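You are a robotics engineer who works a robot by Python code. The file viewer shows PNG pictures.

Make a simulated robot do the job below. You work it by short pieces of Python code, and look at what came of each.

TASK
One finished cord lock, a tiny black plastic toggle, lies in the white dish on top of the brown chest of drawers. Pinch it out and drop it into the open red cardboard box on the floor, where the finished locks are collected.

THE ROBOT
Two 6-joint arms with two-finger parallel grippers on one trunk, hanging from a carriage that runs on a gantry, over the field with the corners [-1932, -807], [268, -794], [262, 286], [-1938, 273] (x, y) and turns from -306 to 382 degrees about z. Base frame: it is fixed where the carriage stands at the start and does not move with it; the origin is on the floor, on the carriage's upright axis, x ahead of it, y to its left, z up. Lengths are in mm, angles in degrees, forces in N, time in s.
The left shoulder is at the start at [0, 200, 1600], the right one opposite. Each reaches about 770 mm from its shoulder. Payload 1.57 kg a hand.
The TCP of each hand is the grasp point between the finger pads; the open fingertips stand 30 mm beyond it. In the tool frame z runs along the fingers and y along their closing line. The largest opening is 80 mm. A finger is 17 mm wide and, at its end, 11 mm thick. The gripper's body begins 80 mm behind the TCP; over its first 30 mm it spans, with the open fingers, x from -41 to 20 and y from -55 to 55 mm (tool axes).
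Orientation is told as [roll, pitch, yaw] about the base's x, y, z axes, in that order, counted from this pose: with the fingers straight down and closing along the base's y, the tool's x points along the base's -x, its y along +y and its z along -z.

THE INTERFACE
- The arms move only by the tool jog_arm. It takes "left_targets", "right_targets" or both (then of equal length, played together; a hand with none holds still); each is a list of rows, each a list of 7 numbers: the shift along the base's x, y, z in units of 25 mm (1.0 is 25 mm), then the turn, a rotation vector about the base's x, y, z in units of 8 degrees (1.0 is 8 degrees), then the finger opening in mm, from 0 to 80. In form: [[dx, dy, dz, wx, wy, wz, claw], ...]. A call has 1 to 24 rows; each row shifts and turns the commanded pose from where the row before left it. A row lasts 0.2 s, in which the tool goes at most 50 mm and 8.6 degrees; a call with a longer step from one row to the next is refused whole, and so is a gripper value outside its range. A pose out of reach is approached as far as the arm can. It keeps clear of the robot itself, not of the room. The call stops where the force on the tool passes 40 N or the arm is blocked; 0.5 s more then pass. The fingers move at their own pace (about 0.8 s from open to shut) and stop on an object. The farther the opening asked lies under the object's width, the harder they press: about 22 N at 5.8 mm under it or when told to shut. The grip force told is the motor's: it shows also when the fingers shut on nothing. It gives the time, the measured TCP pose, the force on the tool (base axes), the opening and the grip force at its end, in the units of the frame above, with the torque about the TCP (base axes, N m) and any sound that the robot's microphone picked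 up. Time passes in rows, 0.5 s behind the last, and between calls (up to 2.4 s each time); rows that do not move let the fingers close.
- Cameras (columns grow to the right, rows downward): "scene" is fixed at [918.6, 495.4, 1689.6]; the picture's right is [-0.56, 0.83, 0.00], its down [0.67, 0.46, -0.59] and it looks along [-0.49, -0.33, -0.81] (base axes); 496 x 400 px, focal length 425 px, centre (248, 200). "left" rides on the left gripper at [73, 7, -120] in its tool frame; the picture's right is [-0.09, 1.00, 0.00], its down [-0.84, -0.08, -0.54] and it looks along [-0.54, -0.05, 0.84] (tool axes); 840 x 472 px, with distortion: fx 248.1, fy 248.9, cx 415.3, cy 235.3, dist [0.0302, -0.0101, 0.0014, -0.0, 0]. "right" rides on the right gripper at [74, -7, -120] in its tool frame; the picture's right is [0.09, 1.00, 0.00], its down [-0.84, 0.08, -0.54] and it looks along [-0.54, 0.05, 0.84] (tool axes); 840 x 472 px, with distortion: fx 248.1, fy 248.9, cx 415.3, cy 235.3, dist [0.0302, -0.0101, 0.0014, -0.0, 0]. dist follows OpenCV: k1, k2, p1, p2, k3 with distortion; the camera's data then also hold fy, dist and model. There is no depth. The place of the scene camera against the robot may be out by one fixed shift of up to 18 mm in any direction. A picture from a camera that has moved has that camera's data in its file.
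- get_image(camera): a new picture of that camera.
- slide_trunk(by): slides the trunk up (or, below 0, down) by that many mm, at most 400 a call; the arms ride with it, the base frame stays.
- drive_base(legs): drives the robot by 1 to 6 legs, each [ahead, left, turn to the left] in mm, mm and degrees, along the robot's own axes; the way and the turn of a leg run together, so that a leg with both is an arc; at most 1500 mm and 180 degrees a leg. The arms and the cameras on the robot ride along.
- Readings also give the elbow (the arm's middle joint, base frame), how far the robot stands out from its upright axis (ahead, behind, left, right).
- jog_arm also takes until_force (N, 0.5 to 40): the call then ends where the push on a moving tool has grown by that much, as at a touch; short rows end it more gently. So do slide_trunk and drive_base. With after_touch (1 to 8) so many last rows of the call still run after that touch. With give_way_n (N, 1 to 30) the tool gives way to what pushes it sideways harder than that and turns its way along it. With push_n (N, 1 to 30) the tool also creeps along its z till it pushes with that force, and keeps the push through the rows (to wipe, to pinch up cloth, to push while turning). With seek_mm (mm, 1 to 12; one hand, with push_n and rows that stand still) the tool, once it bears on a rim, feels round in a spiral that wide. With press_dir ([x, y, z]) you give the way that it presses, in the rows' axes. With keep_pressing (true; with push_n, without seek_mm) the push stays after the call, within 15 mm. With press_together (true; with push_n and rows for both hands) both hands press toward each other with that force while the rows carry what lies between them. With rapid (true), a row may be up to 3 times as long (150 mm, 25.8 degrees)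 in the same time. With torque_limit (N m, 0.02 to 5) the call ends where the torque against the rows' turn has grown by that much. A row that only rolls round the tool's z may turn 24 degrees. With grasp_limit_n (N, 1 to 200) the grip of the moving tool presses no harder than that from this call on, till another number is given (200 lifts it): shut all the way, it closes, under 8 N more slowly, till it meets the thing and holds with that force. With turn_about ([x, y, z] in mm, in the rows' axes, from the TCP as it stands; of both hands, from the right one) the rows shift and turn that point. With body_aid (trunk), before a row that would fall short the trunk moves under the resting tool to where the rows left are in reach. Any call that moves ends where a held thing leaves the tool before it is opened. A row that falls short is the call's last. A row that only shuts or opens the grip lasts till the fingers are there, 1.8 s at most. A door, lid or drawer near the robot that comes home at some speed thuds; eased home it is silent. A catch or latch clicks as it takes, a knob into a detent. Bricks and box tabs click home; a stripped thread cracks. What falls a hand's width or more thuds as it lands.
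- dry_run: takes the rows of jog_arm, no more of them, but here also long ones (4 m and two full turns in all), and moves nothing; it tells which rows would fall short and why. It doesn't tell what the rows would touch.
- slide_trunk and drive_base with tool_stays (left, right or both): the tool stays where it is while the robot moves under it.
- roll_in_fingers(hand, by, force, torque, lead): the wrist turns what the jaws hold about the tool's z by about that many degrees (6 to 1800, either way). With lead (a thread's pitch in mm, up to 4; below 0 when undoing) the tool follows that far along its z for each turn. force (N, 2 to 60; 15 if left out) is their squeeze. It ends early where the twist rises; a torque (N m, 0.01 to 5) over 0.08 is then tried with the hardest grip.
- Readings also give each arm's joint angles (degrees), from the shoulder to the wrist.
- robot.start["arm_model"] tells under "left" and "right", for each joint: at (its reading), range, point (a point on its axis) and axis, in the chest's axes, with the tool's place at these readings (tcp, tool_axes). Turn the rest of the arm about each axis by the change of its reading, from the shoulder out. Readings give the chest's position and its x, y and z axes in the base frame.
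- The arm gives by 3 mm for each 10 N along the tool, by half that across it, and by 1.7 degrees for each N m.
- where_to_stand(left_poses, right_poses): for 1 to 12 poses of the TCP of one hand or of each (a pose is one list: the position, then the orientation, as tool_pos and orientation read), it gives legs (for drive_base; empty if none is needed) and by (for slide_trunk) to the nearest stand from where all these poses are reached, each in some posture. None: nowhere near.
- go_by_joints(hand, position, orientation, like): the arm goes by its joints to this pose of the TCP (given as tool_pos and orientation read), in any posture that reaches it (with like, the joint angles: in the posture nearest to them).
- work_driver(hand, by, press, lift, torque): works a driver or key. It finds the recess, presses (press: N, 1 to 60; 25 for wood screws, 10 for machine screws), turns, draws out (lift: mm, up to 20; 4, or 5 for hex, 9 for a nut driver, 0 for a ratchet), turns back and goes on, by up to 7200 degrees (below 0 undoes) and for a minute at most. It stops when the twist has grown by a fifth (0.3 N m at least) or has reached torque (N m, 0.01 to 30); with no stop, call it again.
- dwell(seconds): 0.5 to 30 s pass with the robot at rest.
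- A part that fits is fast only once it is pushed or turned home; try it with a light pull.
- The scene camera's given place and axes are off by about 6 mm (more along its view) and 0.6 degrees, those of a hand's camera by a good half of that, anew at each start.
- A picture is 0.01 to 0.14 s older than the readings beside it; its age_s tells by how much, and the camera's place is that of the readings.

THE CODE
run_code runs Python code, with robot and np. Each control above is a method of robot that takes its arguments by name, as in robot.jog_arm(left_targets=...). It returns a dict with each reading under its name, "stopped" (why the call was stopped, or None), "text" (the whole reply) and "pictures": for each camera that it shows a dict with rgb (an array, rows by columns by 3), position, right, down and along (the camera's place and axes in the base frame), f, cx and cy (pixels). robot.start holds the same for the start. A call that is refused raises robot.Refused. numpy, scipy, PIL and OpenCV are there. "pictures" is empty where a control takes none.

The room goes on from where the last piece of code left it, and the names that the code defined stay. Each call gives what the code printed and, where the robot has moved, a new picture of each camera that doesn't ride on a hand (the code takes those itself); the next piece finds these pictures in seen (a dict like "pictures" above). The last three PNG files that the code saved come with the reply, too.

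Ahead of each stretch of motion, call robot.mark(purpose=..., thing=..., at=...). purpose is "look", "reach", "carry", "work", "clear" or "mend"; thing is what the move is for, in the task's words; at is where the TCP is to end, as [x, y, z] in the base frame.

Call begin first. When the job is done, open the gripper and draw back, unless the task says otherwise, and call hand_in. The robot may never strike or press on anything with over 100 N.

Request:
begin()

```text
The code runs in /workdir/runs/start0.
clock: 0.0
left_tool_pos: [321.5, 199.6, 1004.0]
left_orientation: [0.0, -28.7, 0.0]
left_force: [-0.3, 0.5, 1.1]
left_wrist_torque: [0.01, 0.06, 0.03]
left_opening: 79.8
left_grip_force: 0.2
left_joint angles: [0.0, -7.2, 0.0, 81.8, 0.1, -45.9, -0.1]
left_elbow: [-4.3, 200.8, 1296.7]
right_tool_pos: [336.6, 9.0, 1003.9]
right_orientation: [0.1, 0.0, 0.0]
right_force: [-0.7, 0.2, 0.0]
right_wrist_torque: [0.05, 0.0, 0.0]
right_opening: 79.7
right_grip_force: 0.1
right_joint angles: [-31.8, 40.4, 0.0, 14.6, 0.0, -55.0, 31.8]
right_elbow: [186.8, -80.8, 1389.5]
trunk travel left (down, up): [-600.0, 36.0]
robot x, y, heading: [-2.4, 2.3, 0.0]
stands out: [386.0, 94.0, 263.0, 286.0]
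chest position: [0.4, 0.9, 1600.5]
chest axes: [[1.0, 0.0, 0.0], [0.0, 1.0, 0.0], [0.0, 0.0, 1.0]]
at 0 s; pictures: scene
```

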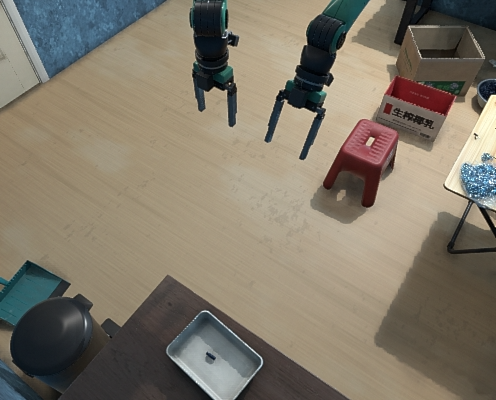

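```python
from PIL import Image
import json
print({k:v for k,v in robot.start.items() if k not in('pictures','text')})
P={}
for c in ['scene','left','right']:
    r=robot.get_image(camera=c)
    p=r['pictures'][c]; P[c]=p
    print(c,{k:v for k,v in p.items() if k!='rgb'})
    im=Image.fromarray(p['rgb'])
    if c=='scene': im=im.resize((1488,1200),Image.LANCZOS)
    im.save(c+'.png')
```

```text
{'stopped': None, 'clock': 0.0, 'left_tool_pos': [321.5, 199.6, 1004.0], 'left_orientation': [0.0, -28.7, 0.0], 'left_force': [-0.3, 0.5, 1.1], 'left_wrist_torque': [0.01, 0.06, 0.03], 'left_opening': 79.8, 'left_grip_force': 0.2, 'left_joint angles': [0.0, -7.2, 0.0, 81.8, 0.1, -45.9, -0.1], 'left_elbow': [-4.3, 200.8, 1296.7], 'right_tool_pos': [336.6, 9.0, 1003.9], 'right_orientation': [0.1, 0.0, 0.0], 'right_force': [-0.7, 0.2, 0.0], 'right_wrist_torque': [0.05, 0.0, 0.0], 'right_opening': 79.7, 'right_grip_force': 0.1, 'right_joint angles': [-31.8, 40.4, 0.0, 14.6, 0.0, -55.0, 31.8], 'right_elbow': [186.8, -80.8, 1389.5], 'trunk travel left (down, up)': [-600.0, 36.0], 'robot x, y, heading': [-2.4, 2.3, 0.0], 'stands out': [386.0, 94.0, 263.0, 286.0], 'chest position': [0.4, 0.9, 1600.5], 'chest axes': [[1.0, 0.0, 0.0], [0.0, 1.0, 0.0], [0.0, 0.0, 1.0]], 'arm_model': {'left': {'at': [0.03, -7.22, 0.0, 81.85, 0.08, -45.93, -0.11], 'range': [[-107.0, 107.0], [-66.0, 124.0], [0.0, 0.0], [2.0, 147.0], [-164.0, 164.0], [-55.0, 115.0], [-172.0, 172.0]], 'point': [[0.0, 199.6, 95.2], [0.0, 199.6, 0.0], [-11.4, 199.6, -90.1], [-4.9, 199.6, -304.7], [58.8, 199.6, -356.8], [212.9, 199.7, -399.2], [246.5, 199.6, -460.6]], 'axis': [[0.0, 0.0, 1.0], [0.0004, -1.0, 0.0], [0.0, 0.0, 0.0], [0.0004, -1.0, 0.0], [-0.9642, -0.0004, 0.2651], [0.0008, -1.0, 0.0013], [-0.4801, 0.0008, 0.8772]],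 'slides': [False, False, False, False, False, False, False], 'tcp': [320.9, 199.5, -596.6], 'tool_axes': [[-0.8772, 0.0006, -0.4801], [0.0009, 1.0, -0.0004], [0.4801, -0.0008, -0.8772]]}, 'right': {'at': [-31.81, 40.39, 0.0, 14.61, -0.01, -55.0, 31.81], 'range': [[-107.0, 107.0], [-66.0, 124.0], [0.0, 0.0], [2.0, 147.0], [-164.0, 164.0], [-55.0, 115.0], [-172.0, 172.0]], 'point': [[0.0, -199.6, 95.2], [0.0, -199.6, 0.0], [50.0, -168.5, -69.2], [188.4, -82.7, -209.0], [224.5, -60.3, -279.5], [335.8, 8.7, -371.2], [335.8, 8.7, -441.2]], 'axis': [[0.0, 0.0, -1.0], [0.5271, -0.8498, 0.0], [0.0, 0.0, 0.0], [0.5271, -0.8498, 0.0], [0.6962, 0.4318, -0.5735], [0.5272, -0.8497, 0.0001], [0.0001, -0.0001, -1.0]], 'slides': [False, False, False, False, False, False, False], 'tcp': [335.8, 8.7, -596.2], 'tool_axes': [[-1.0, -0.0001, -0.0001], [-0.0001, 1.0, -0.0001], [0.0001, -0.0001, -1.0]]}}}
scene {'position': array([ 918.6,  495.4, 1689.6]), 'right': array([-0.5649,  0.8252,  0.    ]), 'down': array([ 0.6674,  0.4569, -0.588 ]), 'along': array([-0.4852, -0.3322, -0.8088]), 'f': 424.7, 'cx': 248.0, 'cy': 200.0, 'age_s': 0.036}
left {'position': array([ 198.4,  207.4, 1073.5]), 'right': array([0.083 , 0.9956, 0.0439]), 'down': array([ 0.474 , -0.0782,  0.877 ]), 'along': array([ 0.8766, -0.052 , -0.4784]), 'f': 248.1, 'cx': 415.3, 'cy': 235.3, 'fy': 248.9, 'dist': array([ 0.0302, -0.0101,  0.0014, -0.    ,  0.    ]), 'model': 'radial', 'age_s': 0.022}
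right {'position': array([2.6240e+02, 8.0000e-01, 1.1239e+03]), 'right': array([-9.130e-02,  9.958e-01, -1.000e-04]), 'down': array([0.836 , 0.0767, 0.5434]), 'along': array([ 0.5411,  0.0495, -0.8395]), 'f': 248.1, 'cx': 415.3, 'cy': 235.3, 'fy': 248.9, 'dist': array([ 0.0302, -0.0101,  0.0014, -0.    ,  0.    ]), 'model': 'radial', 'age_s': 0.022}
at 0 s; pictures: scene.png, left.png, right.png
```

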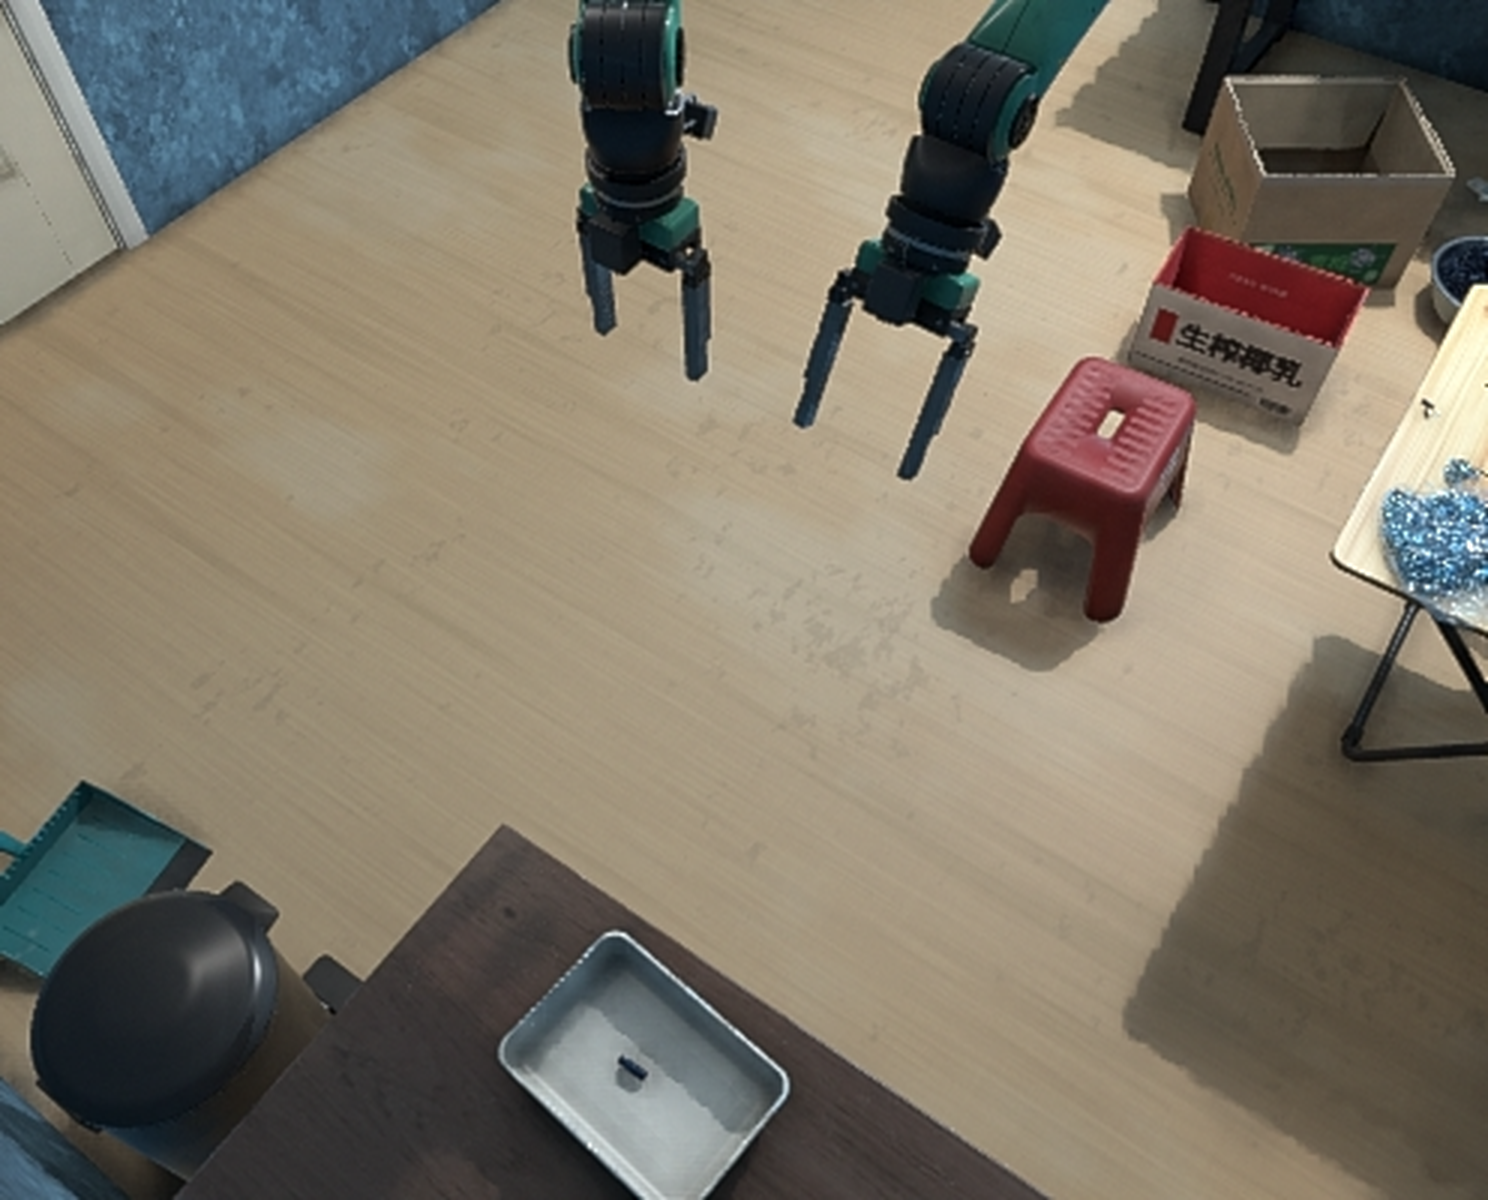

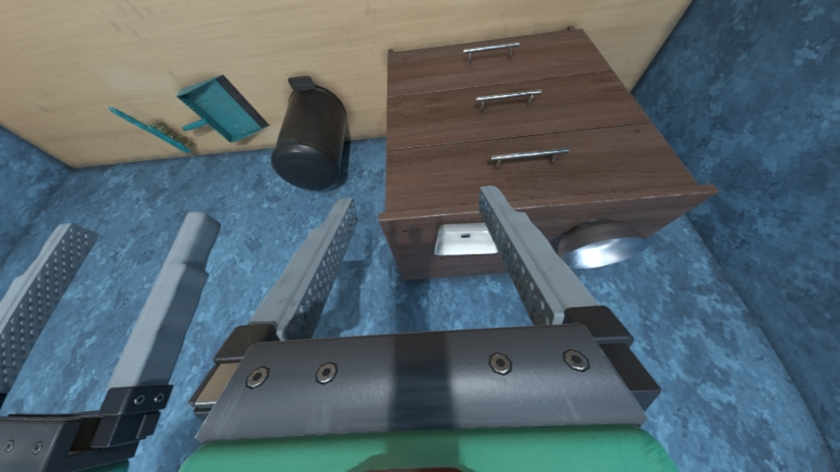

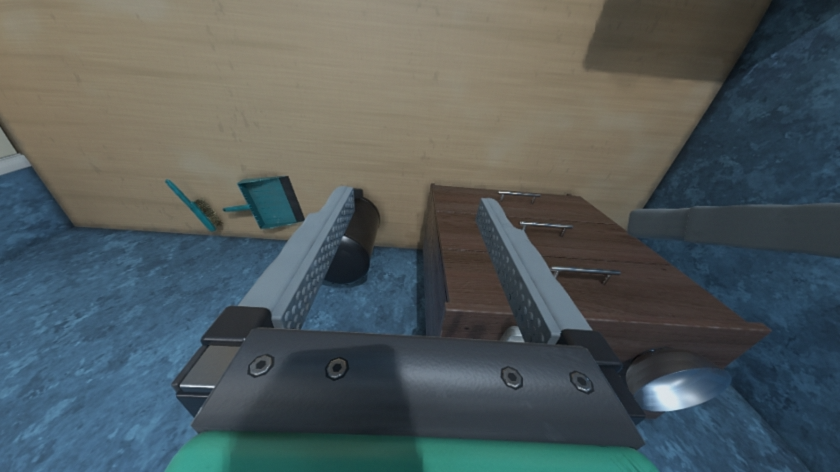

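```python
import cv2
def ray(p,u,v):
    if 'dist' in p:
        K=np.array([[p['f'],0,p['cx']],[0,p['fy'],p['cy']],[0,0,1]])
        x,y=cv2.undistortPoints(np.array([[[u,v]]],float),K,np.array(p['dist'],float))[0,0]
    else:
        x,y=(u-p['cx'])/p['f'],(v-p['cy'])/p['f']
    d=x*np.array(p['right'])+y*np.array(p['down'])+np.array(p['along'])
    return np.array(p['position'],float),d/np.linalg.norm(d)
def proj(p,X):
    d=np.array(X,float)-p['position']
    c=np.array([d@p['right'],d@p['down'],d@p['along']])
    if 'dist' in p:
        K=np.array([[p['f'],0,p['cx']],[0,p['fy'],p['cy']],[0,0,1]])
        return cv2.projectPoints(c[None],np.zeros(3),np.zeros(3),K,np.array(p['dist'],float))[0][0,0]
    return np.array([p['cx']+p['f']*c[0]/c[2],p['cy']+p['f']*c[1]/c[2]])
def tri(*rays):
    A=np.zeros((3,3));b=np.zeros(3)
    for o,d in rays:
        M=np.eye(3)-np.outer(d,d);A+=M;b+=M@o
    X=np.linalg.solve(A,b)
    return X.round(1),[round(float(np.linalg.norm(np.cross(X-o,d))),1) for o,d in rays]
def onz(p,u,v,z):
    o,d=ray(p,u,v);return (o+d*(z-o[2])/d[2]).round(1)
def crop(p,box,s,name):
    im=Image.fromarray(p['rgb']).crop(box);im.resize((im.width*s,im.height*s),Image.BICUBIC).save(name)
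crop(P['left'],(370,190,530,290),8,'a.png')
crop(P['scene'],(150,265,280,400),8,'b.png')
crop(P['scene'],(360,10,496,160),8,'c.png')
print(tri(ray(P['left'],465.5,235.5),ray(P['scene'],210.5,355.5)))
print(tri(ray(P['left'],379,219),ray(P['scene'],167.5,275),ray(P['right'],444,311)))
```

```text
(array([748.8, 292.5, 786.8]), [6.8, 6.8])
(array([659.5,  95.7, 779. ]), [7.3, 6.7, 2.3])
at 0 s; pictures: a.png, b.png, c.png
```

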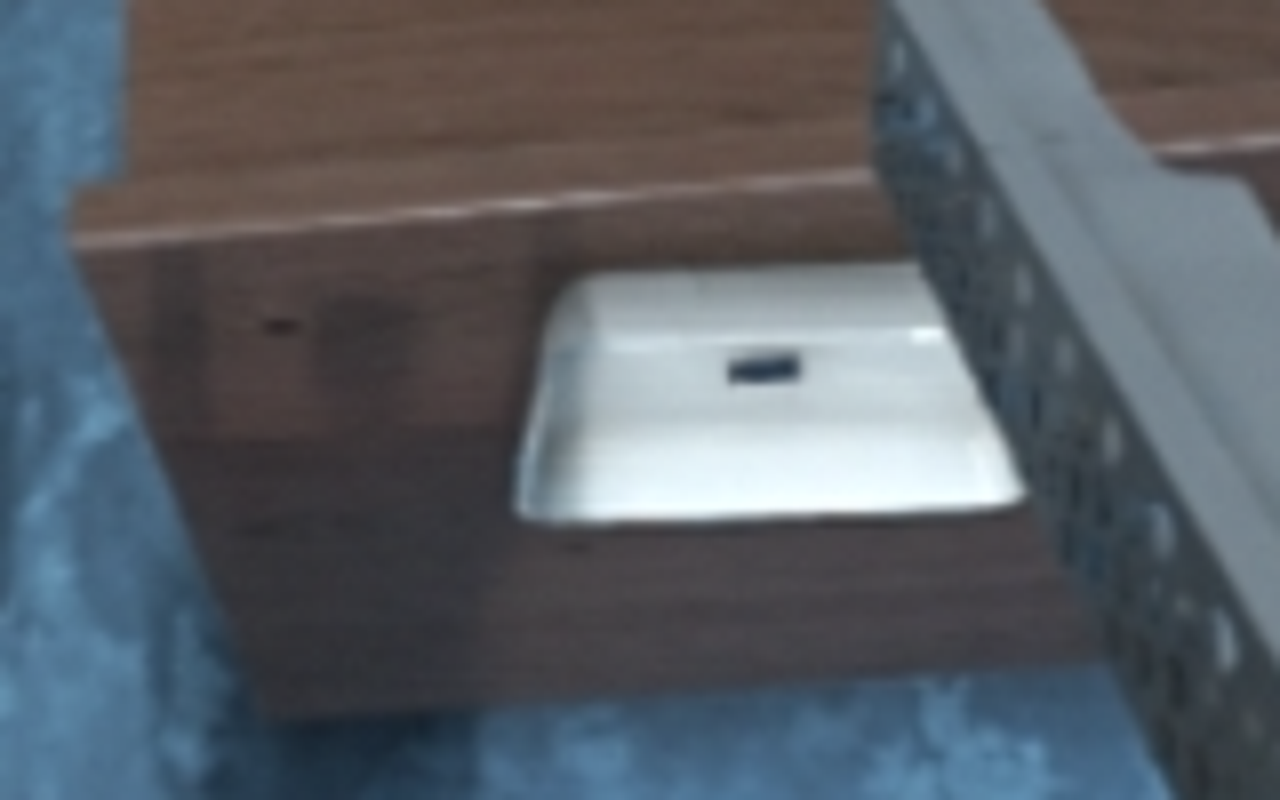

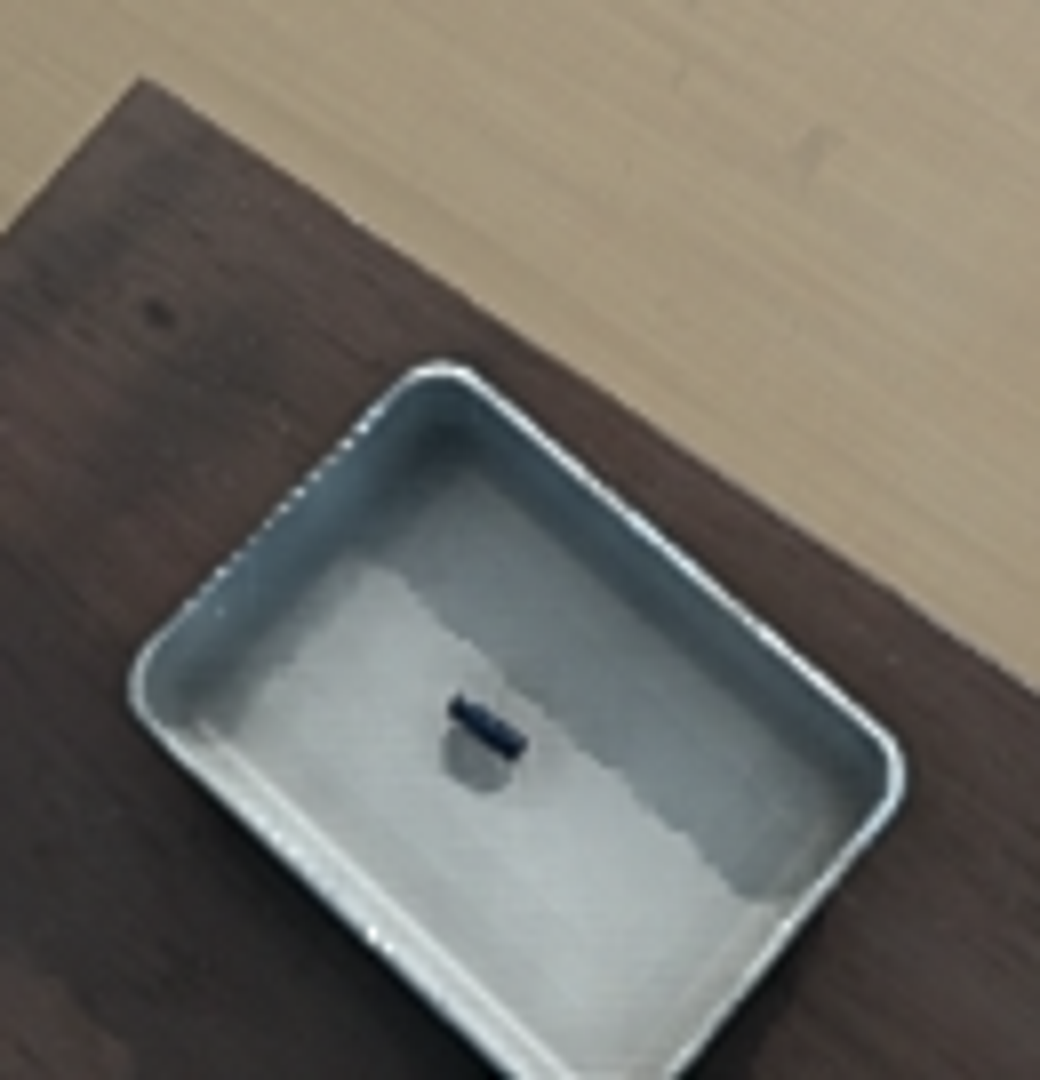

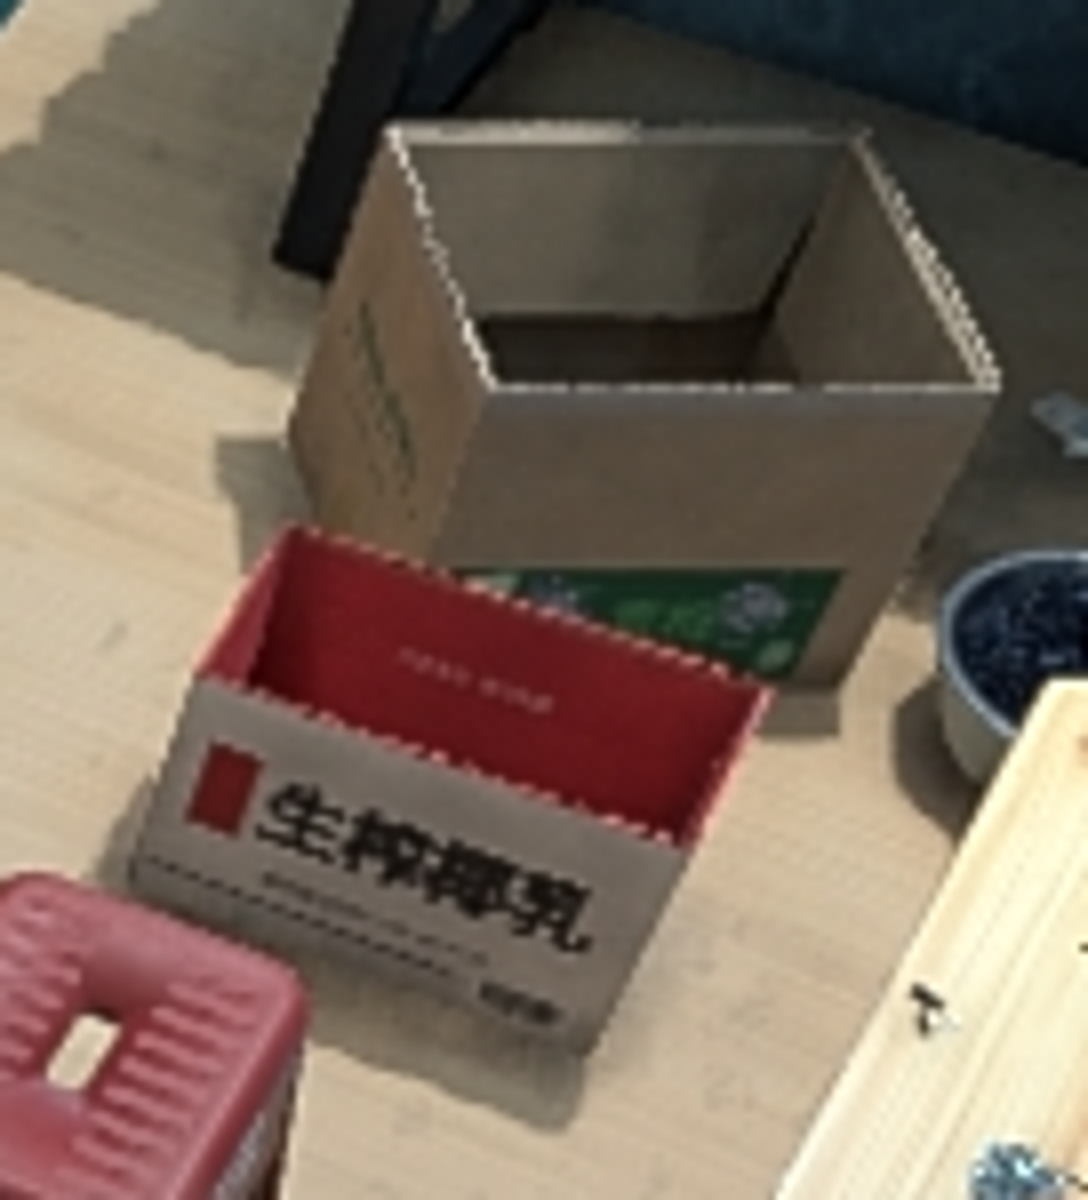

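```python
S=P['scene']
b=lambda u,v:(150+u/8-.5,265+v/8-.5)
c=lambda u,v:(360+u/8-.5,10+v/8-.5)
a=lambda u,v:(370+u/8-.5,190+v/8-.5)
print('lock ends',onz(S,*b(453,703),787),onz(S,*b(522,750),787), onz(P['left'],*a(728,372),787),onz(P['left'],*a(802,367),787))
print('knot',tri(ray(S,*b(158,314)),ray(P['left'],*a(282,325))))
print('dish corners',tri(ray(S,*b(130,695)),ray(P['left'],*a(520,517))),tri(ray(S,*b(440,365)),ray(P['left'],*a(605,345))))
for q in [(440,350),(120,695),(915,770)]: print(onz(S,*b(*q),820))
print('box bottom',onz(S,*c(125,885),0),onz(S,*c(585,1055),0))
for z in (180,200,220,240,260):
    print(z,[onz(S,*c(*q),z) for q in [(195,677),(688,845),(772,690),(292,525)]])
print('brown bottom',onz(S,*c(290,440),0),onz(S,*c(835,690),0))
for z in (280,320,360):
    print(z,[onz(S,*c(*q),z) for q in [(390,125),(865,130),(998,388),(490,388)]])
print('stool',onz(S,982/3,565/3,0),onz(S,1103/3,618/3,0),[onz(S,u/3,v/3,270) for u,v in [(1085,358),(1195,390),(1140,497),(1025,452)]])
print('table foot',onz(S,1350/3,752/3,0))
for z in (500,600,700):print(z,onz(S,1333/3,560/3,z),onz(S,1475/3,287/3,z))
```

```text
lock ends [750.4 274.4 787. ] [749.7 296.5 787. ] [745.1 286.4 787. ] [745.6 309.  787. ]
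knot (array([710.9, 146. , 780.3]), [6.8, 6.8])
dish corners (array([798.7, 215.4, 808.1]), [4.7, 4.7]) (array([684.7, 234.4, 811.2]), [11.2, 11.2])
[685.3 223.  820. ]
[802.3 212.3 820. ]
[704.7 387.1 820. ]
box bottom [-968.5   81.3    0. ] [-992.2  410.6    0. ]
180 [array([-978.7,   80.3,  180. ]), array([-1005.9,   408.6,   180. ]), array([-1184.5,   404.1,   180. ]), array([-1166.4,    70.5,   180. ])]
200 [array([-953.6,   85.8,  200. ]), array([-980.4,  409.7,  200. ]), array([-1156.6,   405.3,   200. ]), array([-1138.8,    76.2,   200. ])]
220 [array([-928.5,   91.3,  220. ]), array([-954.9,  410.9,  220. ]), array([-1128.7,   406.5,   220. ]), array([-1111.2,    81.8,   220. ])]
240 [array([-903.3,   96.8,  240. ]), array([-929.4,  412. ,  240. ]), array([-1100.9,   407.7,   240. ]), array([-1083.5,    87.4,   240. ])]
260 [array([-878.2,  102.3,  260. ]), array([-903.9,  413.2,  260. ]), array([-1073. ,   408.9,   260. ]), array([-1055.9,    93. ,   260. ])]
brown bottom [-1514.8   -23.8     0. ] [-1461.9   432.1     0. ]
280 [array([-1502.1,   -24.4,   280. ]), array([-1692.1,   264.6,   280. ]), array([-1435.9,   435.7,   280. ]), array([-1241.4,   151.6,   280. ])]
320 [array([-1433.4,    -9.6,   320. ]), array([-1618. ,   271.2,   320. ]), array([-1369.1,   437.4,   320. ]), array([-1180.2,   161.4,   320. ])]
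360 [array([-1364.7,     5.1,   360. ]), array([-1543.9,   277.7,   360. ]), array([-1302.3,   439.1,   360. ]), array([-1118.9,   171.1,   360. ])]
stool [-379.7   89.1    0. ] [-394.3  302.6    0. ] [array([-635.5,   91.9,  270. ]), array([-667.1,  265.3,  270. ]), array([-414.2,  285.3,  270. ]), array([-399. ,  105.7,  270. ])]
table foot [-377.5  716.1    0. ]
500 [-236.3  548.   500. ] [-824.1  547.3  500. ]
600 [-139.2  543.6  600. ] [-677.6  543.   600. ]
700 [-42.1 539.1 700. ] [-531.1  538.6  700. ]
at 0 s; pictures: none, as the robot has not moved
```

```python
for h in ('left','right'):
  for yaw in (90,-90):
    r=robot.where_to_stand(**{h+'_poses':[[748,292,z,0,0,yaw] for z in (812,880,950)]})
    print(h,yaw,r['text'])
for h in ('left','right'):
  for z in (230,260,300):
    r=robot.where_to_stand(**{h+'_poses':[[-1070,243,z,0,0,-45]]})
    print(h,z,r['text'])
```

```text
left 90 legs: None
by: None
left -90 legs: None
by: None
right 90 legs: None
by: None
right -90 legs: None
by: None
left 230 legs: None
by: None
left 260 legs: None
by: None
left 300 legs: None
by: None
right 230 legs: None
by: None
right 260 legs: None
by: None
right 300 legs: None
by: None
at 0 s; pictures: scene
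```

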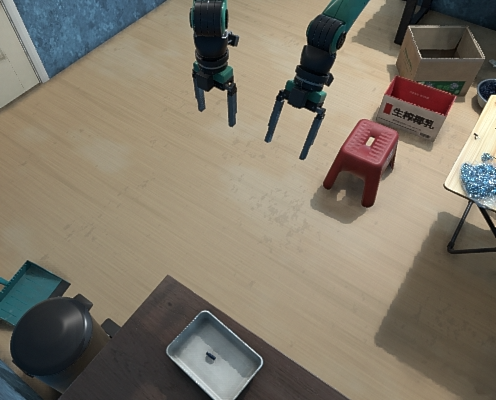

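```python
from scipy.spatial.transform import Rotation as Rot
from scipy.optimize import least_squares
AM=robot.start['arm_model']
R0=np.diag([-1.,1,-1])
def Rof(o): return Rot.from_euler('xyz',o,degrees=True).as_matrix()@R0
def fk(h,q,allp=False):
    m=AM[h];R=np.eye(3);t=np.zeros(3);pts=[]
    for i in range(7):
        ax=np.array(m['axis'][i]);p=np.array(m['point'][i]);pts.append(R@p+t)
        if np.linalg.norm(ax)<.5: continue
        Ri=Rot.from_rotvec(ax/np.linalg.norm(ax)*np.radians(q[i]-m['at'][i])).as_matrix()
        t=t+R@(p-Ri@p);R=R@Ri
    X=R@np.array(m['tcp'])+t;A=R@np.array(m['tool_axes']).T
    return (X,A,pts) if allp else (X,A)
def ik(h,X,A,stand,q0=None,n=1):
    x,y,hd,z=stand;Rz=Rot.from_euler('z',hd,degrees=True).as_matrix()
    Xc=Rz.T@(np.array(X)-[x,y,z]);Ac=Rz.T@A
    rg=np.array(AM[h]['range']);idx=[0,1,3,4,5,6]
    def full(v):
        q=np.zeros(7);q[idx]=v;return q
    def f(v):
        Xf,Af=fk(h,full(v));return np.r_[Xf-Xc,300*Rot.from_matrix(Af@Ac.T).as_rotvec()]
    best=None
    for k in range(n):
        v0=np.array(q0 if q0 is not None else AM[h]['at'],float)[idx] if k==0 else np.random.uniform(rg[idx,0],rg[idx,1])
        v0=np.clip(v0,rg[idx,0]+.01,rg[idx,1]-.01)
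        s=least_squares(f,v0,bounds=(rg[idx,0],rg[idx,1]),max_nfev=60)
        if best is None or s.cost<best.cost-1e-3: best=s
    return full(best.x).round(1),round(float(np.sqrt(2*best.cost)),1)
print(fk('left',AM['left']['at']),Rof([0,-28.7,0]))
for hd in (0,-30,-45,-60,-75,-90):
  for z in (1300,1380,1440,1480):
    st=(250,292-200*np.cos(np.radians(hd)),hd,z)
    st=(st[0],min(st[1],270),hd,z)
    print(np.round(st),[ik('left',[748,292,zz],Rof([0,0,-90]),st) for zz in (812,900)])
for z in (230,260,300,340):
  for d in (0,100,200):
    print(z,d,ik('left',[d,200,z],Rof([0,0,0]),(0,0,0,1000)))
```

```text
(array([ 320.9,  199.5, -596.6]), array([[-8.772e-01,  9.000e-04,  4.801e-01],
       [ 6.000e-04,  1.000e+00, -8.000e-04],
       [-4.801e-01, -4.000e-04, -8.772e-01]])) [[-0.87714616  0.          0.4802235 ]
 [ 0.          1.          0.        ]
 [-0.4802235   0.         -0.87714616]]
[ 250.   92.    0. 1300.] [(array([  0.1,  58.8,   0. ,   2. ,   0. , -55. , -90. ]), 32.9), (array([  0.1,  63.4,   0. ,   2. ,  -0. , -55. , -90. ]), 82.5)]
[ 250.   92.    0. 1380.] [(array([  0.1,  49.1,   0. ,  11.3,   0. , -55. , -90. ]), 54.0), (array([  0.1,  59.2,   0. ,   2. ,   0. , -55. , -90. ]), 35.4)]
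[ 250.   92.    0. 1440.] [(array([  0.1,  42.9,   0. ,  14.4,   0. , -49.9, -90. ]), 86.6), (array([  0.1,  53.9,   0. ,   5.9,   0. , -55. , -90. ]), 41.6)]
[ 250.   92.    0. 1480.] [(array([  0.1,  39.8,   0. ,  14.4,   0. , -45.4, -90.1]), 110.9), (array([  0.1,  47.3,   0. ,  13.4,   0. , -55. , -90. ]), 60.0)]
[ 250.  119.  -30. 1300.] [(array([ 30.1,  53.4,   0. ,   2. ,  -0. , -55. , -90. ]), 66.0), (array([ 30.1,  58. ,   0. ,   2. ,  -0. , -55. , -90. ]), 134.6)]
[ 250.  119.  -30. 1380.] [(array([ 30.1,  48.7,   0. ,   2. ,   0. , -51.8, -90. ]), 11.7), (array([ 30.1,  53.8,   0. ,   2. ,  -0. , -55. , -90. ]), 72.3)]
[ 250.  119.  -30. 1440.] [(array([ 30.1,  37.8,   0. ,  14.4,   0. , -50.3, -90.1]), 21.7), (array([ 30.1,  51. ,   0. ,   2. ,   0. , -55. , -90. ]), 27.3)]
[ 250.  119.  -30. 1480.] [(array([ 30.1,  34.5,   0. ,  14.4,   0. , -45.1, -90.1]), 48.3), (array([ 30.1,  47.5,   0. ,   2. ,   0. , -50. , -90.1]), 4.9)]
[ 250.  151.  -45. 1300.] [(array([ 45.1,  50.9,   0. ,   2. ,  -0. , -55. , -90. ]), 92.1), (array([ 45.1,  -3.5,   0. ,  89.7,  -0. , -55. , -90. ]), 219.0)]
[ 250.  151.  -45. 1380.] [(array([ 45.1,  46.4,   0. ,   2. ,  -0. , -52. , -90. ]), 38.4), (array([ 45.1,  51.3,   0. ,   2. ,  -0. , -55. , -90. ]), 98.2)]
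[ 250.  151.  -45. 1440.] [(array([ 45.1,  31.2,   0. ,  23.7,   0. , -55. , -90. ]), 1.9), (array([ 45.1,  48.6,   0. ,   2. ,  -0. , -55. , -90. ]), 54.8)]
[ 250.  151.  -45. 1480.] [(array([ 45.1,  32. ,   0. ,  14.4,   0. , -44.5, -90. ]), 24.3), (array([ 45.1,  45.2,   0. ,   2. ,   0. , -50.1, -90. ]), 31.3)]
[ 250.  192.  -60. 1300.] [(array([ 60. ,  48.9,   0. ,   2. ,  -0. , -55. , -90. ]), 112.0), (array([ 60. , -16.7,   0. , 104.7,  -0. , -55. , -90. ]), 217.5)]
[ 250.  192.  -60. 1380.] [(array([ 60. ,  44.4,   0. ,   2. ,  -0. , -52. , -90. ]), 58.2), (array([ 60. ,  49.2,   0. ,   2. ,  -0. , -55. , -90. ]), 118.1)]
[ 250.  192.  -60. 1440.] [(array([ 60. ,  27.3,   0. ,  26.8,   0. , -55. , -90. ]), 19.6), (array([ 60. ,  46.6,   0. ,   2. ,  -0. , -55. , -90. ]), 75.1)]
[ 250.  192.  -60. 1480.] [(array([ 60. ,  29.8,   0. ,  14.4,   0. , -43.7, -90. ]), 6.7), (array([ 60. ,  43.1,   0. ,   2. ,  -0. , -49.9, -90. ]), 50.8)]
[ 250.  240.  -75. 1300.] [(array([ 75. ,  -6. ,   0. ,  82.7,  -0. , -55. , -90. ]), 159.8), (array([ 75. , -23.1,   0. , 111.1,  -0. , -55. , -90. ]), 214.7)]
[ 250.  240.  -75. 1380.] [(array([ 75. ,  43. ,   0. ,   2. ,  -0. , -51.8, -90. ]), 70.3), (array([ 75. ,  -8.1,   0. ,  86.1,  -0. , -55. , -90. ]), 165.3)]
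[ 250.  240.  -75. 1440.] [(array([ 75. ,  23.9,   0. ,  30.2,  -0. , -55. , -90. ]), 29.9), (array([ 75. ,  45.3,   0. ,   2. ,  -0. , -55. , -90. ]), 87.5)]
[ 250.  240.  -75. 1480.] [(array([ 75. ,  22. ,   0. ,  28.8,   0. , -50.8, -90. ]), 0.0), (array([ 75. ,  41.8,   0. ,   2. ,  -0. , -49.6, -90. ]), 62.8)]
[ 250  270  -90 1300] [(array([ 94.2,  -8.5,   0. ,  85.7,   0. , -55. , -94.2]), 159.7), (array([ 94.2, -24.9,   0. , 112.8,  -0. , -55. , -94.2]), 213.6)]
[ 250  270  -90 1380] [(array([ 94.2,  42.6,   0. ,   2. ,  -0. , -51.7, -94.2]), 73.9), (array([ 94.2, -10.4,   0. ,  88.8,  -0. , -55. , -94.2]), 165.1)]
[ 250  270  -90 1440] [(array([ 94.2,  22.6,   0. ,  31.5,  -0. , -55. , -94.2]), 32.8), (array([ 94.2,  44.9,   0. ,   2. ,  -0. , -55. , -94.2]), 91.2)]
[ 250  270  -90 1480] [(array([ 94.2,  19.3,   0. ,  33.7,   0. , -53. , -94.2]), 0.0), (array([ 94.2,  41.4,   0. ,   2. ,  -0. , -49.5, -94.2]), 66.3)]
230 0 (array([ 1.5, -6.3,  0. , 14.4, -0.3, -8.1, -1.2]), 2.8)
230 100 (array([  0.2,   4. ,   0. ,  14.4,   0. , -18.1,  -0.2]), 11.8)
230 200 (array([  0.1,  13.3,   0. ,  14.4,   0. , -26. ,  -0.1]), 37.3)
260 0 (array([ 89.9, -22.3,   0. ,  51.1,   0. , -28.8, -89.9]), 0.0)
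260 100 (array([  0.2,  -8.2,   0. ,  43.8,   0. , -35.7,  -0.2]), 0.0)
260 200 (array([  0.1,  14.7,   0. ,  14.4,   0. , -28.6,  -0.1]), 10.0)
300 0 (array([ 89.9, -31.4,   0. ,  72.5,   0. , -41.1, -89.9]), 0.0)
300 100 (array([  0.2, -17.5,   0. ,  67.7,   0. , -50.2,  -0.2]), 0.0)
300 200 (array([  0.1,   0.7,   0. ,  50.8,   0. , -51.5,  -0.1]), 0.0)
340 0 (array([ 89.9, -37.9,   0. ,  88.3,   0. , -50.5, -89.9]), 0.0)
340 100 (array([  0.2, -23.7,   0. ,  80.9,   0. , -55. ,  -0.2]), 16.2)
340 200 (array([  0.1,  -4.5,   0. ,  62.2,   0. , -55. ,  -0.1]), 27.1)
at 0 s; pictures: none, as the robot has not moved
```

```python
for pose in ([748,292,812,0,0,-90],[748,292,900,0,0,-90],[748,292,812,0,10,-90],[748,292,812,0,20,-90],[700,200,900,0,0,-90],[-1070,243,330,0,-15,0],[-1070,243,400,0,-20,0]):
    r=robot.where_to_stand(left_poses=[pose]);print(pose,r['text'].replace('\n',' '))
print('bowl',tri(ray(P['left'],603,252),ray(P['right'],684,388)))
st=(255,255,-82,1600)
for x in (728,748,768):
    print(x,[(z,ik('left',[x,292,z],Rof([0,0,-90]),st)[1]) for z in range(900,965,8)])
```

```text
[748, 292, 812, 0, 0, -90] legs: None by: None
[748, 292, 900, 0, 0, -90] legs: None by: None
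[748, 292, 812, 0, 10, -90] legs: None by: None
[748, 292, 812, 0, 20, -90] legs: [[263.1, -0.6, 0.0], [0.0, 0.0, -30.0]] by: -400.0
[700, 200, 900, 0, 0, -90] legs: None by: None
[-1070, 243, 330, 0, -15, 0] legs: None by: None
[-1070, 243, 400, 0, -20, 0] legs: [[-1125.0, 75.0, 0.0]] by: -500.0
bowl (array([757.4, 603. , 851.6]), [1.9, 1.9])
728 [(900, 6.5), (908, 0.0), (916, 0.0), (924, 0.0), (932, 5.9), (940, 13.4), (948, 20.8), (956, 28.3), (964, 35.7)]
748 [(900, 16.1), (908, 9.7), (916, 3.4), (924, 0.0), (932, 0.0), (940, 5.9), (948, 13.1), (956, 20.4), (964, 27.5)]
768 [(900, 26.0), (908, 19.8), (916, 13.6), (924, 7.6), (932, 1.5), (940, 0.0), (948, 4.2), (956, 11.2), (964, 18.0)]
at 0 s; pictures: scene
```

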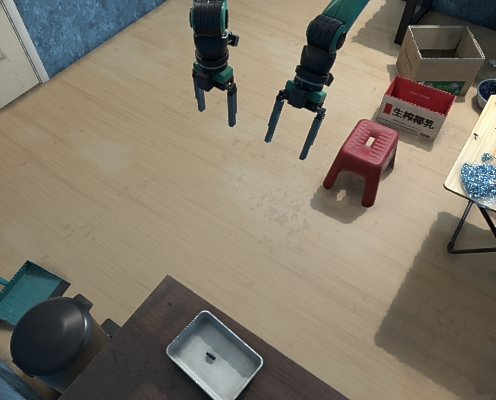

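```python
def leg(cur,goal):
    th=np.radians(goal[2]-cur[2]);h=np.radians(cur[2])
    d=np.array([[np.cos(h),np.sin(h)],[-np.sin(h),np.cos(h)]])@(np.array(goal[:2],float)-cur[:2])
    V=np.eye(2) if abs(th)<1e-6 else np.array([[np.sin(th),-(1-np.cos(th))],[1-np.cos(th),np.sin(th)]])/th
    v=np.linalg.solve(V,d);return [float(v[0]),float(v[1]),float(np.degrees(th))]
L=leg([-2.4,2.3,0],[255,240,-82]);print(L)
robot.mark(purpose='reach',thing='cord lock in the white dish',at=[748,292,812])
r=robot.drive_base(legs=[L]);print(r['text'])
P1={c:robot.get_image(camera=c)['pictures'][c] for c in ('left','right')}
for c_ in P1: Image.fromarray(P1[c_]['rgb']).save(c_+'.png')
```

```text
[41.79361846747271, 379.86297718986964, -82.0]
clock: 3.9
left_tool_pos: [503.4, -39.4, 1003.3]
left_orientation: [0.0, -28.8, -79.6]
left_force: [0.1, 0.1, -0.2]
left_wrist_torque: [-0.02, -0.02, 0.0]
left_opening: 79.8
left_grip_force: 0.2
left_joint angles: [0.0, -7.2, 0.0, 81.8, 0.1, -45.9, -0.1]
left_elbow: [443.7, 281.5, 1298.4]
right_tool_pos: [318.5, -87.0, 1004.2]
right_orientation: [0.1, 0.0, -79.6]
right_force: [-0.3, -0.5, 0.1]
right_wrist_torque: [0.02, -0.02, 0.0]
right_opening: 79.7
right_grip_force: 0.0
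right_joint angles: [-31.8, 40.4, 0.0, 14.6, 0.0, -55.0, 31.8]
right_elbow: [200.7, 40.7, 1391.1]
trunk travel left (down, up): [-600.0, 36.0]
robot x, y, heading: [245.7, 237.5, -79.5]
stands out: [386.0, 94.0, 263.0, 287.0]
chest position: [248.9, 240.0, 1600.4]
chest axes: [[0.1811, -0.9835, -0.0001], [0.9835, 0.1811, 0.0], [0.0, 0.0, 1.0]]
cut short: leg 1
at 4 s; pictures: scene, left.png, right.png
```

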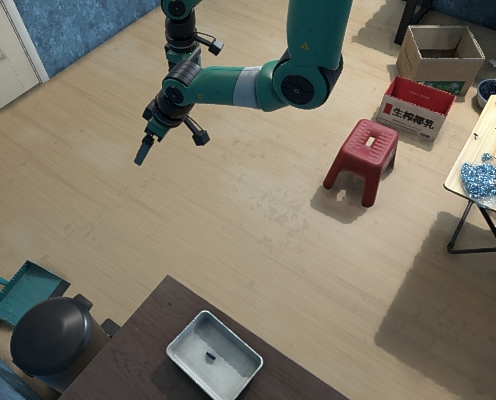

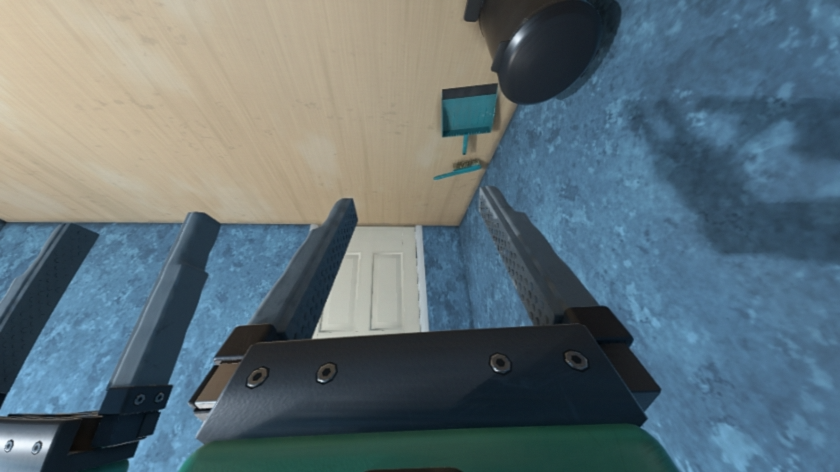

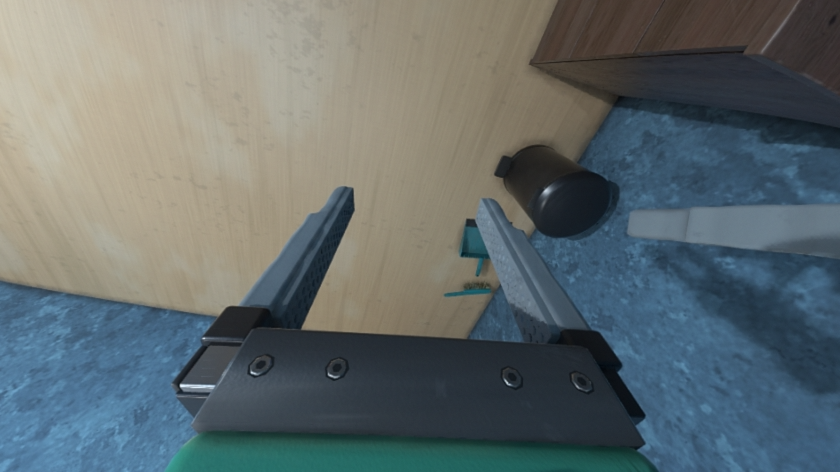

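```python
def stand(r):
    c=r['chest position'];ax=r['chest axes'][0];return (c[0],c[1],np.degrees(np.arctan2(ax[1],ax[0])),c[2])
def wfk(h,q,st):
    X,A=fk(h,q);Rz=Rot.from_euler('z',st[2],degrees=True).as_matrix();return Rz@X+[st[0],st[1],st[3]],Rz@A
def rows_joint(r,Xg,Ag,n,op0,op1,h='left'):
    st=stand(r);q0=np.array(r[h+'_joint angles']);q1,e=ik(h,Xg,Ag,st,q0);print('goal q',q1,e)
    X0=np.array(r[h+'_tool_pos']);A0=Rof(r[h+'_orientation'])
    e0=X0-wfk(h,q0,st)[0];e1=np.array(Xg)-wfk(h,q1,st)[0]
    rows=[];Xp,Ap=X0,A0
    for i in range(1,n+1):
        t=i/n;s=.5*t+.5*(3*t*t-2*t**3)
        X,A=wfk(h,q0+(q1-q0)*s,st);X=X+e0*(1-s)+e1*s
        if i==n:A=Ag
        w=Rot.from_matrix(A@Ap.T).as_rotvec(degrees=True)
        rows.append([*((X-Xp)/25),*(w/8),op0+(op1-op0)*min(1,t*1.2)]);Xp,Ap=X,A
    return np.array(rows).round(4).tolist()
st=stand(r);print(st)
print([(z,ik('left',[746,296,z],Rof([0,0,-90]),st)) for z in range(922,940,3)])
rows=rows_joint(r,[746,296,930],Rof([0,0,-90]),14,80,30)
print(np.array(rows).round(2))
print(robot.dry_run(left_targets=rows)['text'])
```

```text
(248.9, 240.0, np.float64(-79.56652816342564), 1600.4)
[(922, (array([ 83.4,  27.3,   0. ,  14.4,   0. , -41.5, -93.8]), 2.1)), (925, (array([ 83.3,  26.1,   0. ,  17.6,   0. , -43.7, -93.8]), 0.0)), (928, (array([ 83.3,  22.6,   0. ,  25.9,   0. , -48.5, -93.8]), 0.0)), (931, (array([ 83.3,  20.9,   0. ,  30.4,   0. , -51.2, -93.8]), 0.0)), (934, (array([ 83.3,  19.5,   0. ,  33.8,   0. , -53.3, -93.8]), 0.0)), (937, (array([ 83.3,  18.6,   0. ,  36.4,   0. , -55. , -93.8]), 0.3))]
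goal q [ 83.3  21.4   0.   29.    0.  -50.4 -93.8] 0.0
[[ 7.900e-01  1.500e-01 -2.500e-01  2.100e-01 -1.900e-01 -0.000e+00
   7.571e+01]
 [ 1.010e+00  2.800e-01 -3.100e-01  2.800e-01 -2.300e-01 -0.000e+00
   7.143e+01]
 [ 1.170e+00  4.500e-01 -3.500e-01  3.400e-01 -2.200e-01 -1.000e-02
   6.714e+01]
 [ 1.260e+00  6.500e-01 -3.600e-01  4.000e-01 -1.800e-01 -3.000e-02
   6.286e+01]
 [ 1.270e+00  8.800e-01 -3.500e-01  4.300e-01 -1.200e-01 -5.000e-02
   5.857e+01]
 [ 1.200e+00  1.090e+00 -3.300e-01  4.400e-01 -4.000e-02 -6.000e-02
   5.429e+01]
 [ 1.050e+00  1.280e+00 -2.900e-01  4.200e-01  5.000e-02 -8.000e-02
   5.000e+01]
 [ 8.600e-01  1.410e+00 -2.400e-01  3.700e-01  1.300e-01 -9.000e-02
   4.571e+01]
 [ 6.300e-01  1.470e+00 -1.900e-01  3.100e-01  1.900e-01 -1.000e-01
   4.143e+01]
 [ 4.000e-01  1.450e+00 -1.300e-01  2.300e-01  2.300e-01 -1.000e-01
   3.714e+01]
 [ 2.000e-01  1.360e+00 -9.000e-02  1.500e-01  2.400e-01 -9.000e-02
   3.286e+01]
 [ 4.000e-02  1.210e+00 -5.000e-02  8.000e-02  2.300e-01 -9.000e-02
   3.000e+01]
 [-7.000e-02  1.000e+00 -2.000e-02  3.000e-02  2.000e-01 -7.000e-02
   3.000e+01]
 [-1.100e-01  7.500e-01  0.000e+00  0.000e+00  1.500e-01 -5.000e-02
   3.000e+01]]
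every row is in reach
at 4 s; pictures: scene
```

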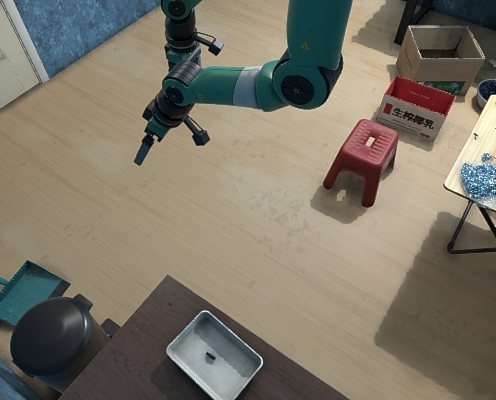

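```python
robot.mark(purpose='reach',thing='cord lock in the white dish',at=[746,296,930])
r=robot.jog_arm(left_targets=rows);print(r['text'])
L2=robot.get_image(camera='left')['pictures']['left'];Image.fromarray(L2['rgb']).resize((1680,944),Image.BICUBIC).save('left.png')
print({k:v for k,v in L2.items() if k!='rgb'},proj(L2,[746,296,787]))
```

```text
clock: 7.2
left_tool_pos: [746.3, 296.1, 926.7]
left_orientation: [0.0, -0.2, -90.0]
left_force: [-0.2, 0.3, -0.7]
left_wrist_torque: [-0.03, -0.02, 0.02]
left_opening: 29.6
left_grip_force: 0.1
left_joint angles: [83.4, 22.3, 0.0, 26.5, 0.2, -48.8, -94.0]
left_elbow: [593.3, 286.1, 1334.0]
right_tool_pos: [318.9, -87.1, 1004.3]
right_orientation: [0.1, 0.0, -79.6]
right_force: [0.2, -0.4, -0.3]
right_wrist_torque: [0.0, 0.01, 0.0]
right_opening: 79.7
right_grip_force: 0.0
right_joint angles: [-31.8, 40.4, 0.0, 14.6, 0.0, -55.0, 31.8]
right_elbow: [200.7, 40.7, 1391.1]
left joints allow a turn about the tool's z of: [80.0, -260.0]
trunk travel left (down, up): [-600.0, 36.0]
robot x, y, heading: [245.8, 237.5, -79.5]
stands out: [386.0, 94.0, 542.0, 286.0]
chest position: [249.2, 240.0, 1600.4]
chest axes: [[0.1809, -0.9835, 0.0], [0.9835, 0.1809, 0.0001], [-0.0001, 0.0, 1.0]]
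{'position': array([ 752.1,  371.5, 1049.9]), 'right': array([ 9.959e-01, -9.090e-02, -2.000e-04]), 'down': array([-0.0761, -0.835 ,  0.545 ]), 'along': array([-0.0498, -0.5427, -0.8385]), 'f': 248.1, 'cx': 415.3, 'cy': 235.3, 'fy': 248.9, 'dist': array([ 0.0302, -0.0101,  0.0014, -0.    ,  0.    ]), 'model': 'radial', 'age_s': 0.032} [416.09828659 159.32446564]
at 7 s; pictures: scene, left.png
```

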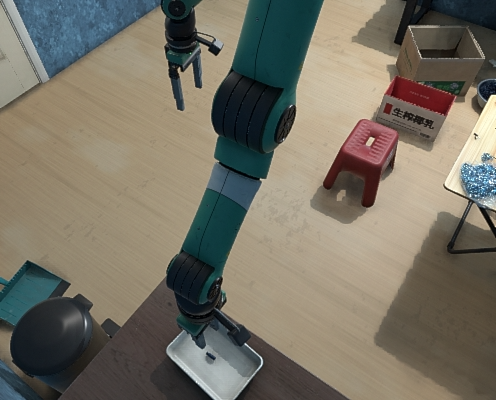

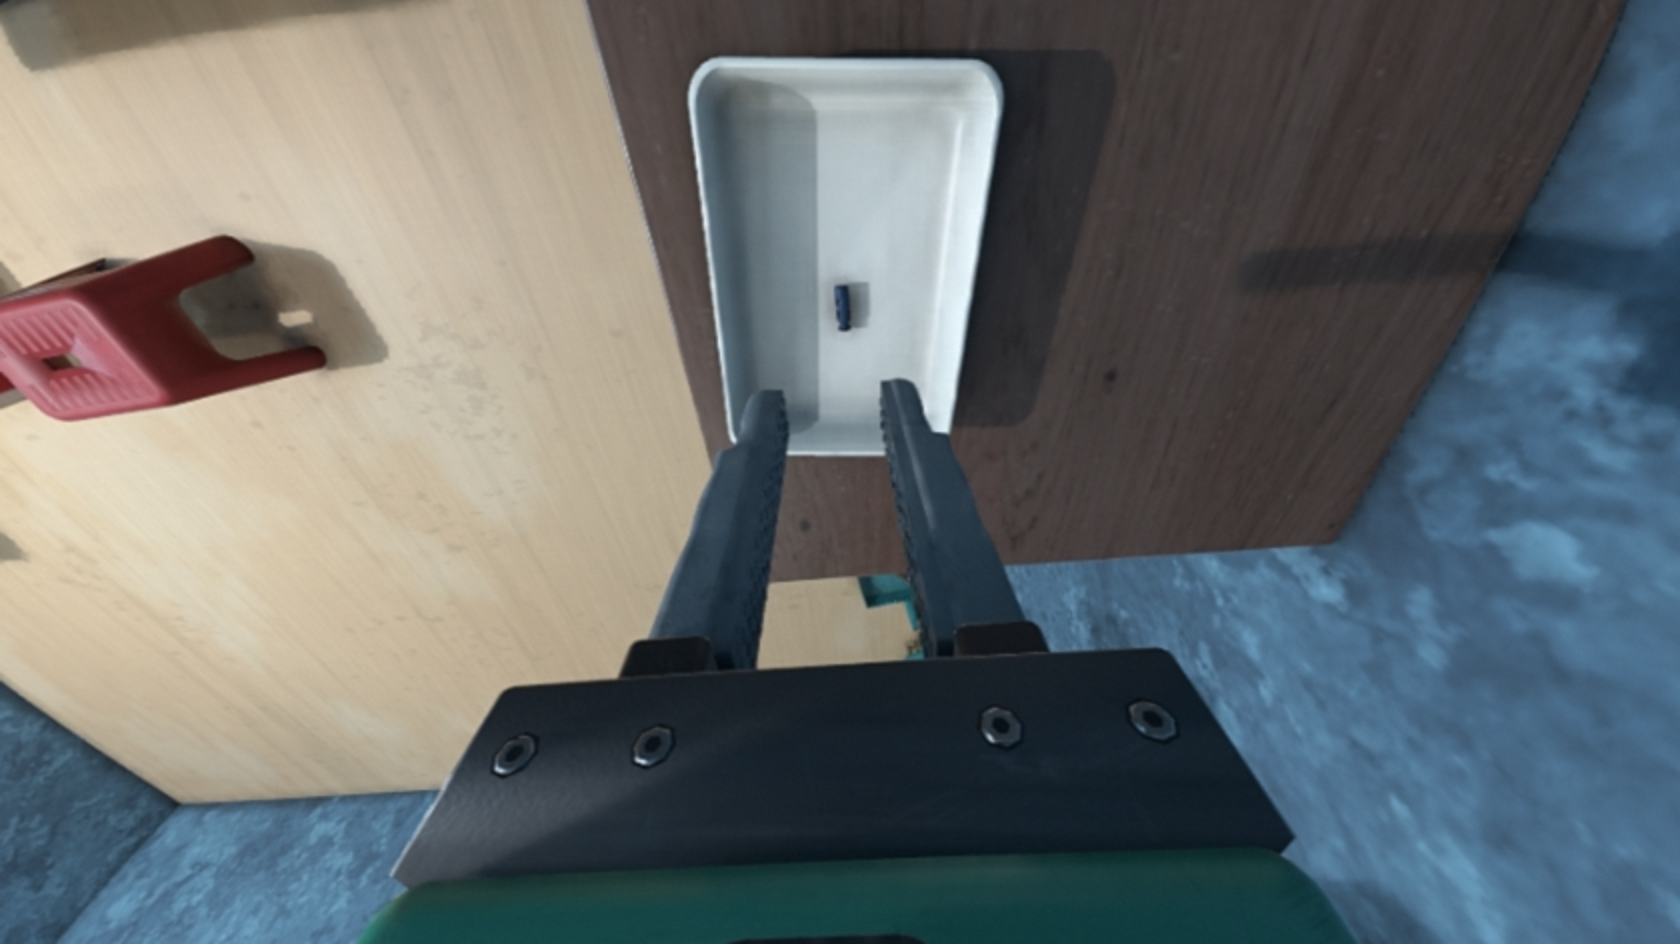

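```python
crop(L2,(370,120,480,220),10,'a.png')
print(tri(ray(L2,421,153.3),ray(P['left'],465.1,235.6)))
print(tri(ray(L2,402,262.3),ray(P['left'],*a(282,325))))
print(onz(L2,420.2,142.5,787),onz(L2,421.8,164.5,787))
def tp(r,v,h='left'): return np.array(r[h+'_tool_pos'])+Rof(r[h+'_orientation'])@np.array(v,float)
for v in ([8.5,-15,30],[8.5,15,30],[-8.5,-15,30],[-8.5,15,30],[0,0,30]): print(v,proj(L2,tp(r,v)))
print(Rof(r['left_orientation']).T@(L2['position']-r['left_tool_pos']))
rr=robot.get_image(camera='left');print(rr['text'])
```

```text
(array([751.9, 299.7, 783. ]), [1.0, 1.0])
(array([713. , 151.8, 776.7]), [0.5, 0.5])
[751.6 312.4 787. ] [751.5 290.  787. ]
[8.5, -15, 30] [393.46216096 196.31145474]
[8.5, 15, 30] [438.38175354 192.49492653]
[-8.5, -15, 30] [396.80561709 218.59394491]
[-8.5, 15, 30] [439.36204759 215.17508059]
[0, 0, 30] [416.93413382 205.96324018]
[  74.96949238    5.8        -123.46244454]
taken
at 7 s; pictures: a.png
```

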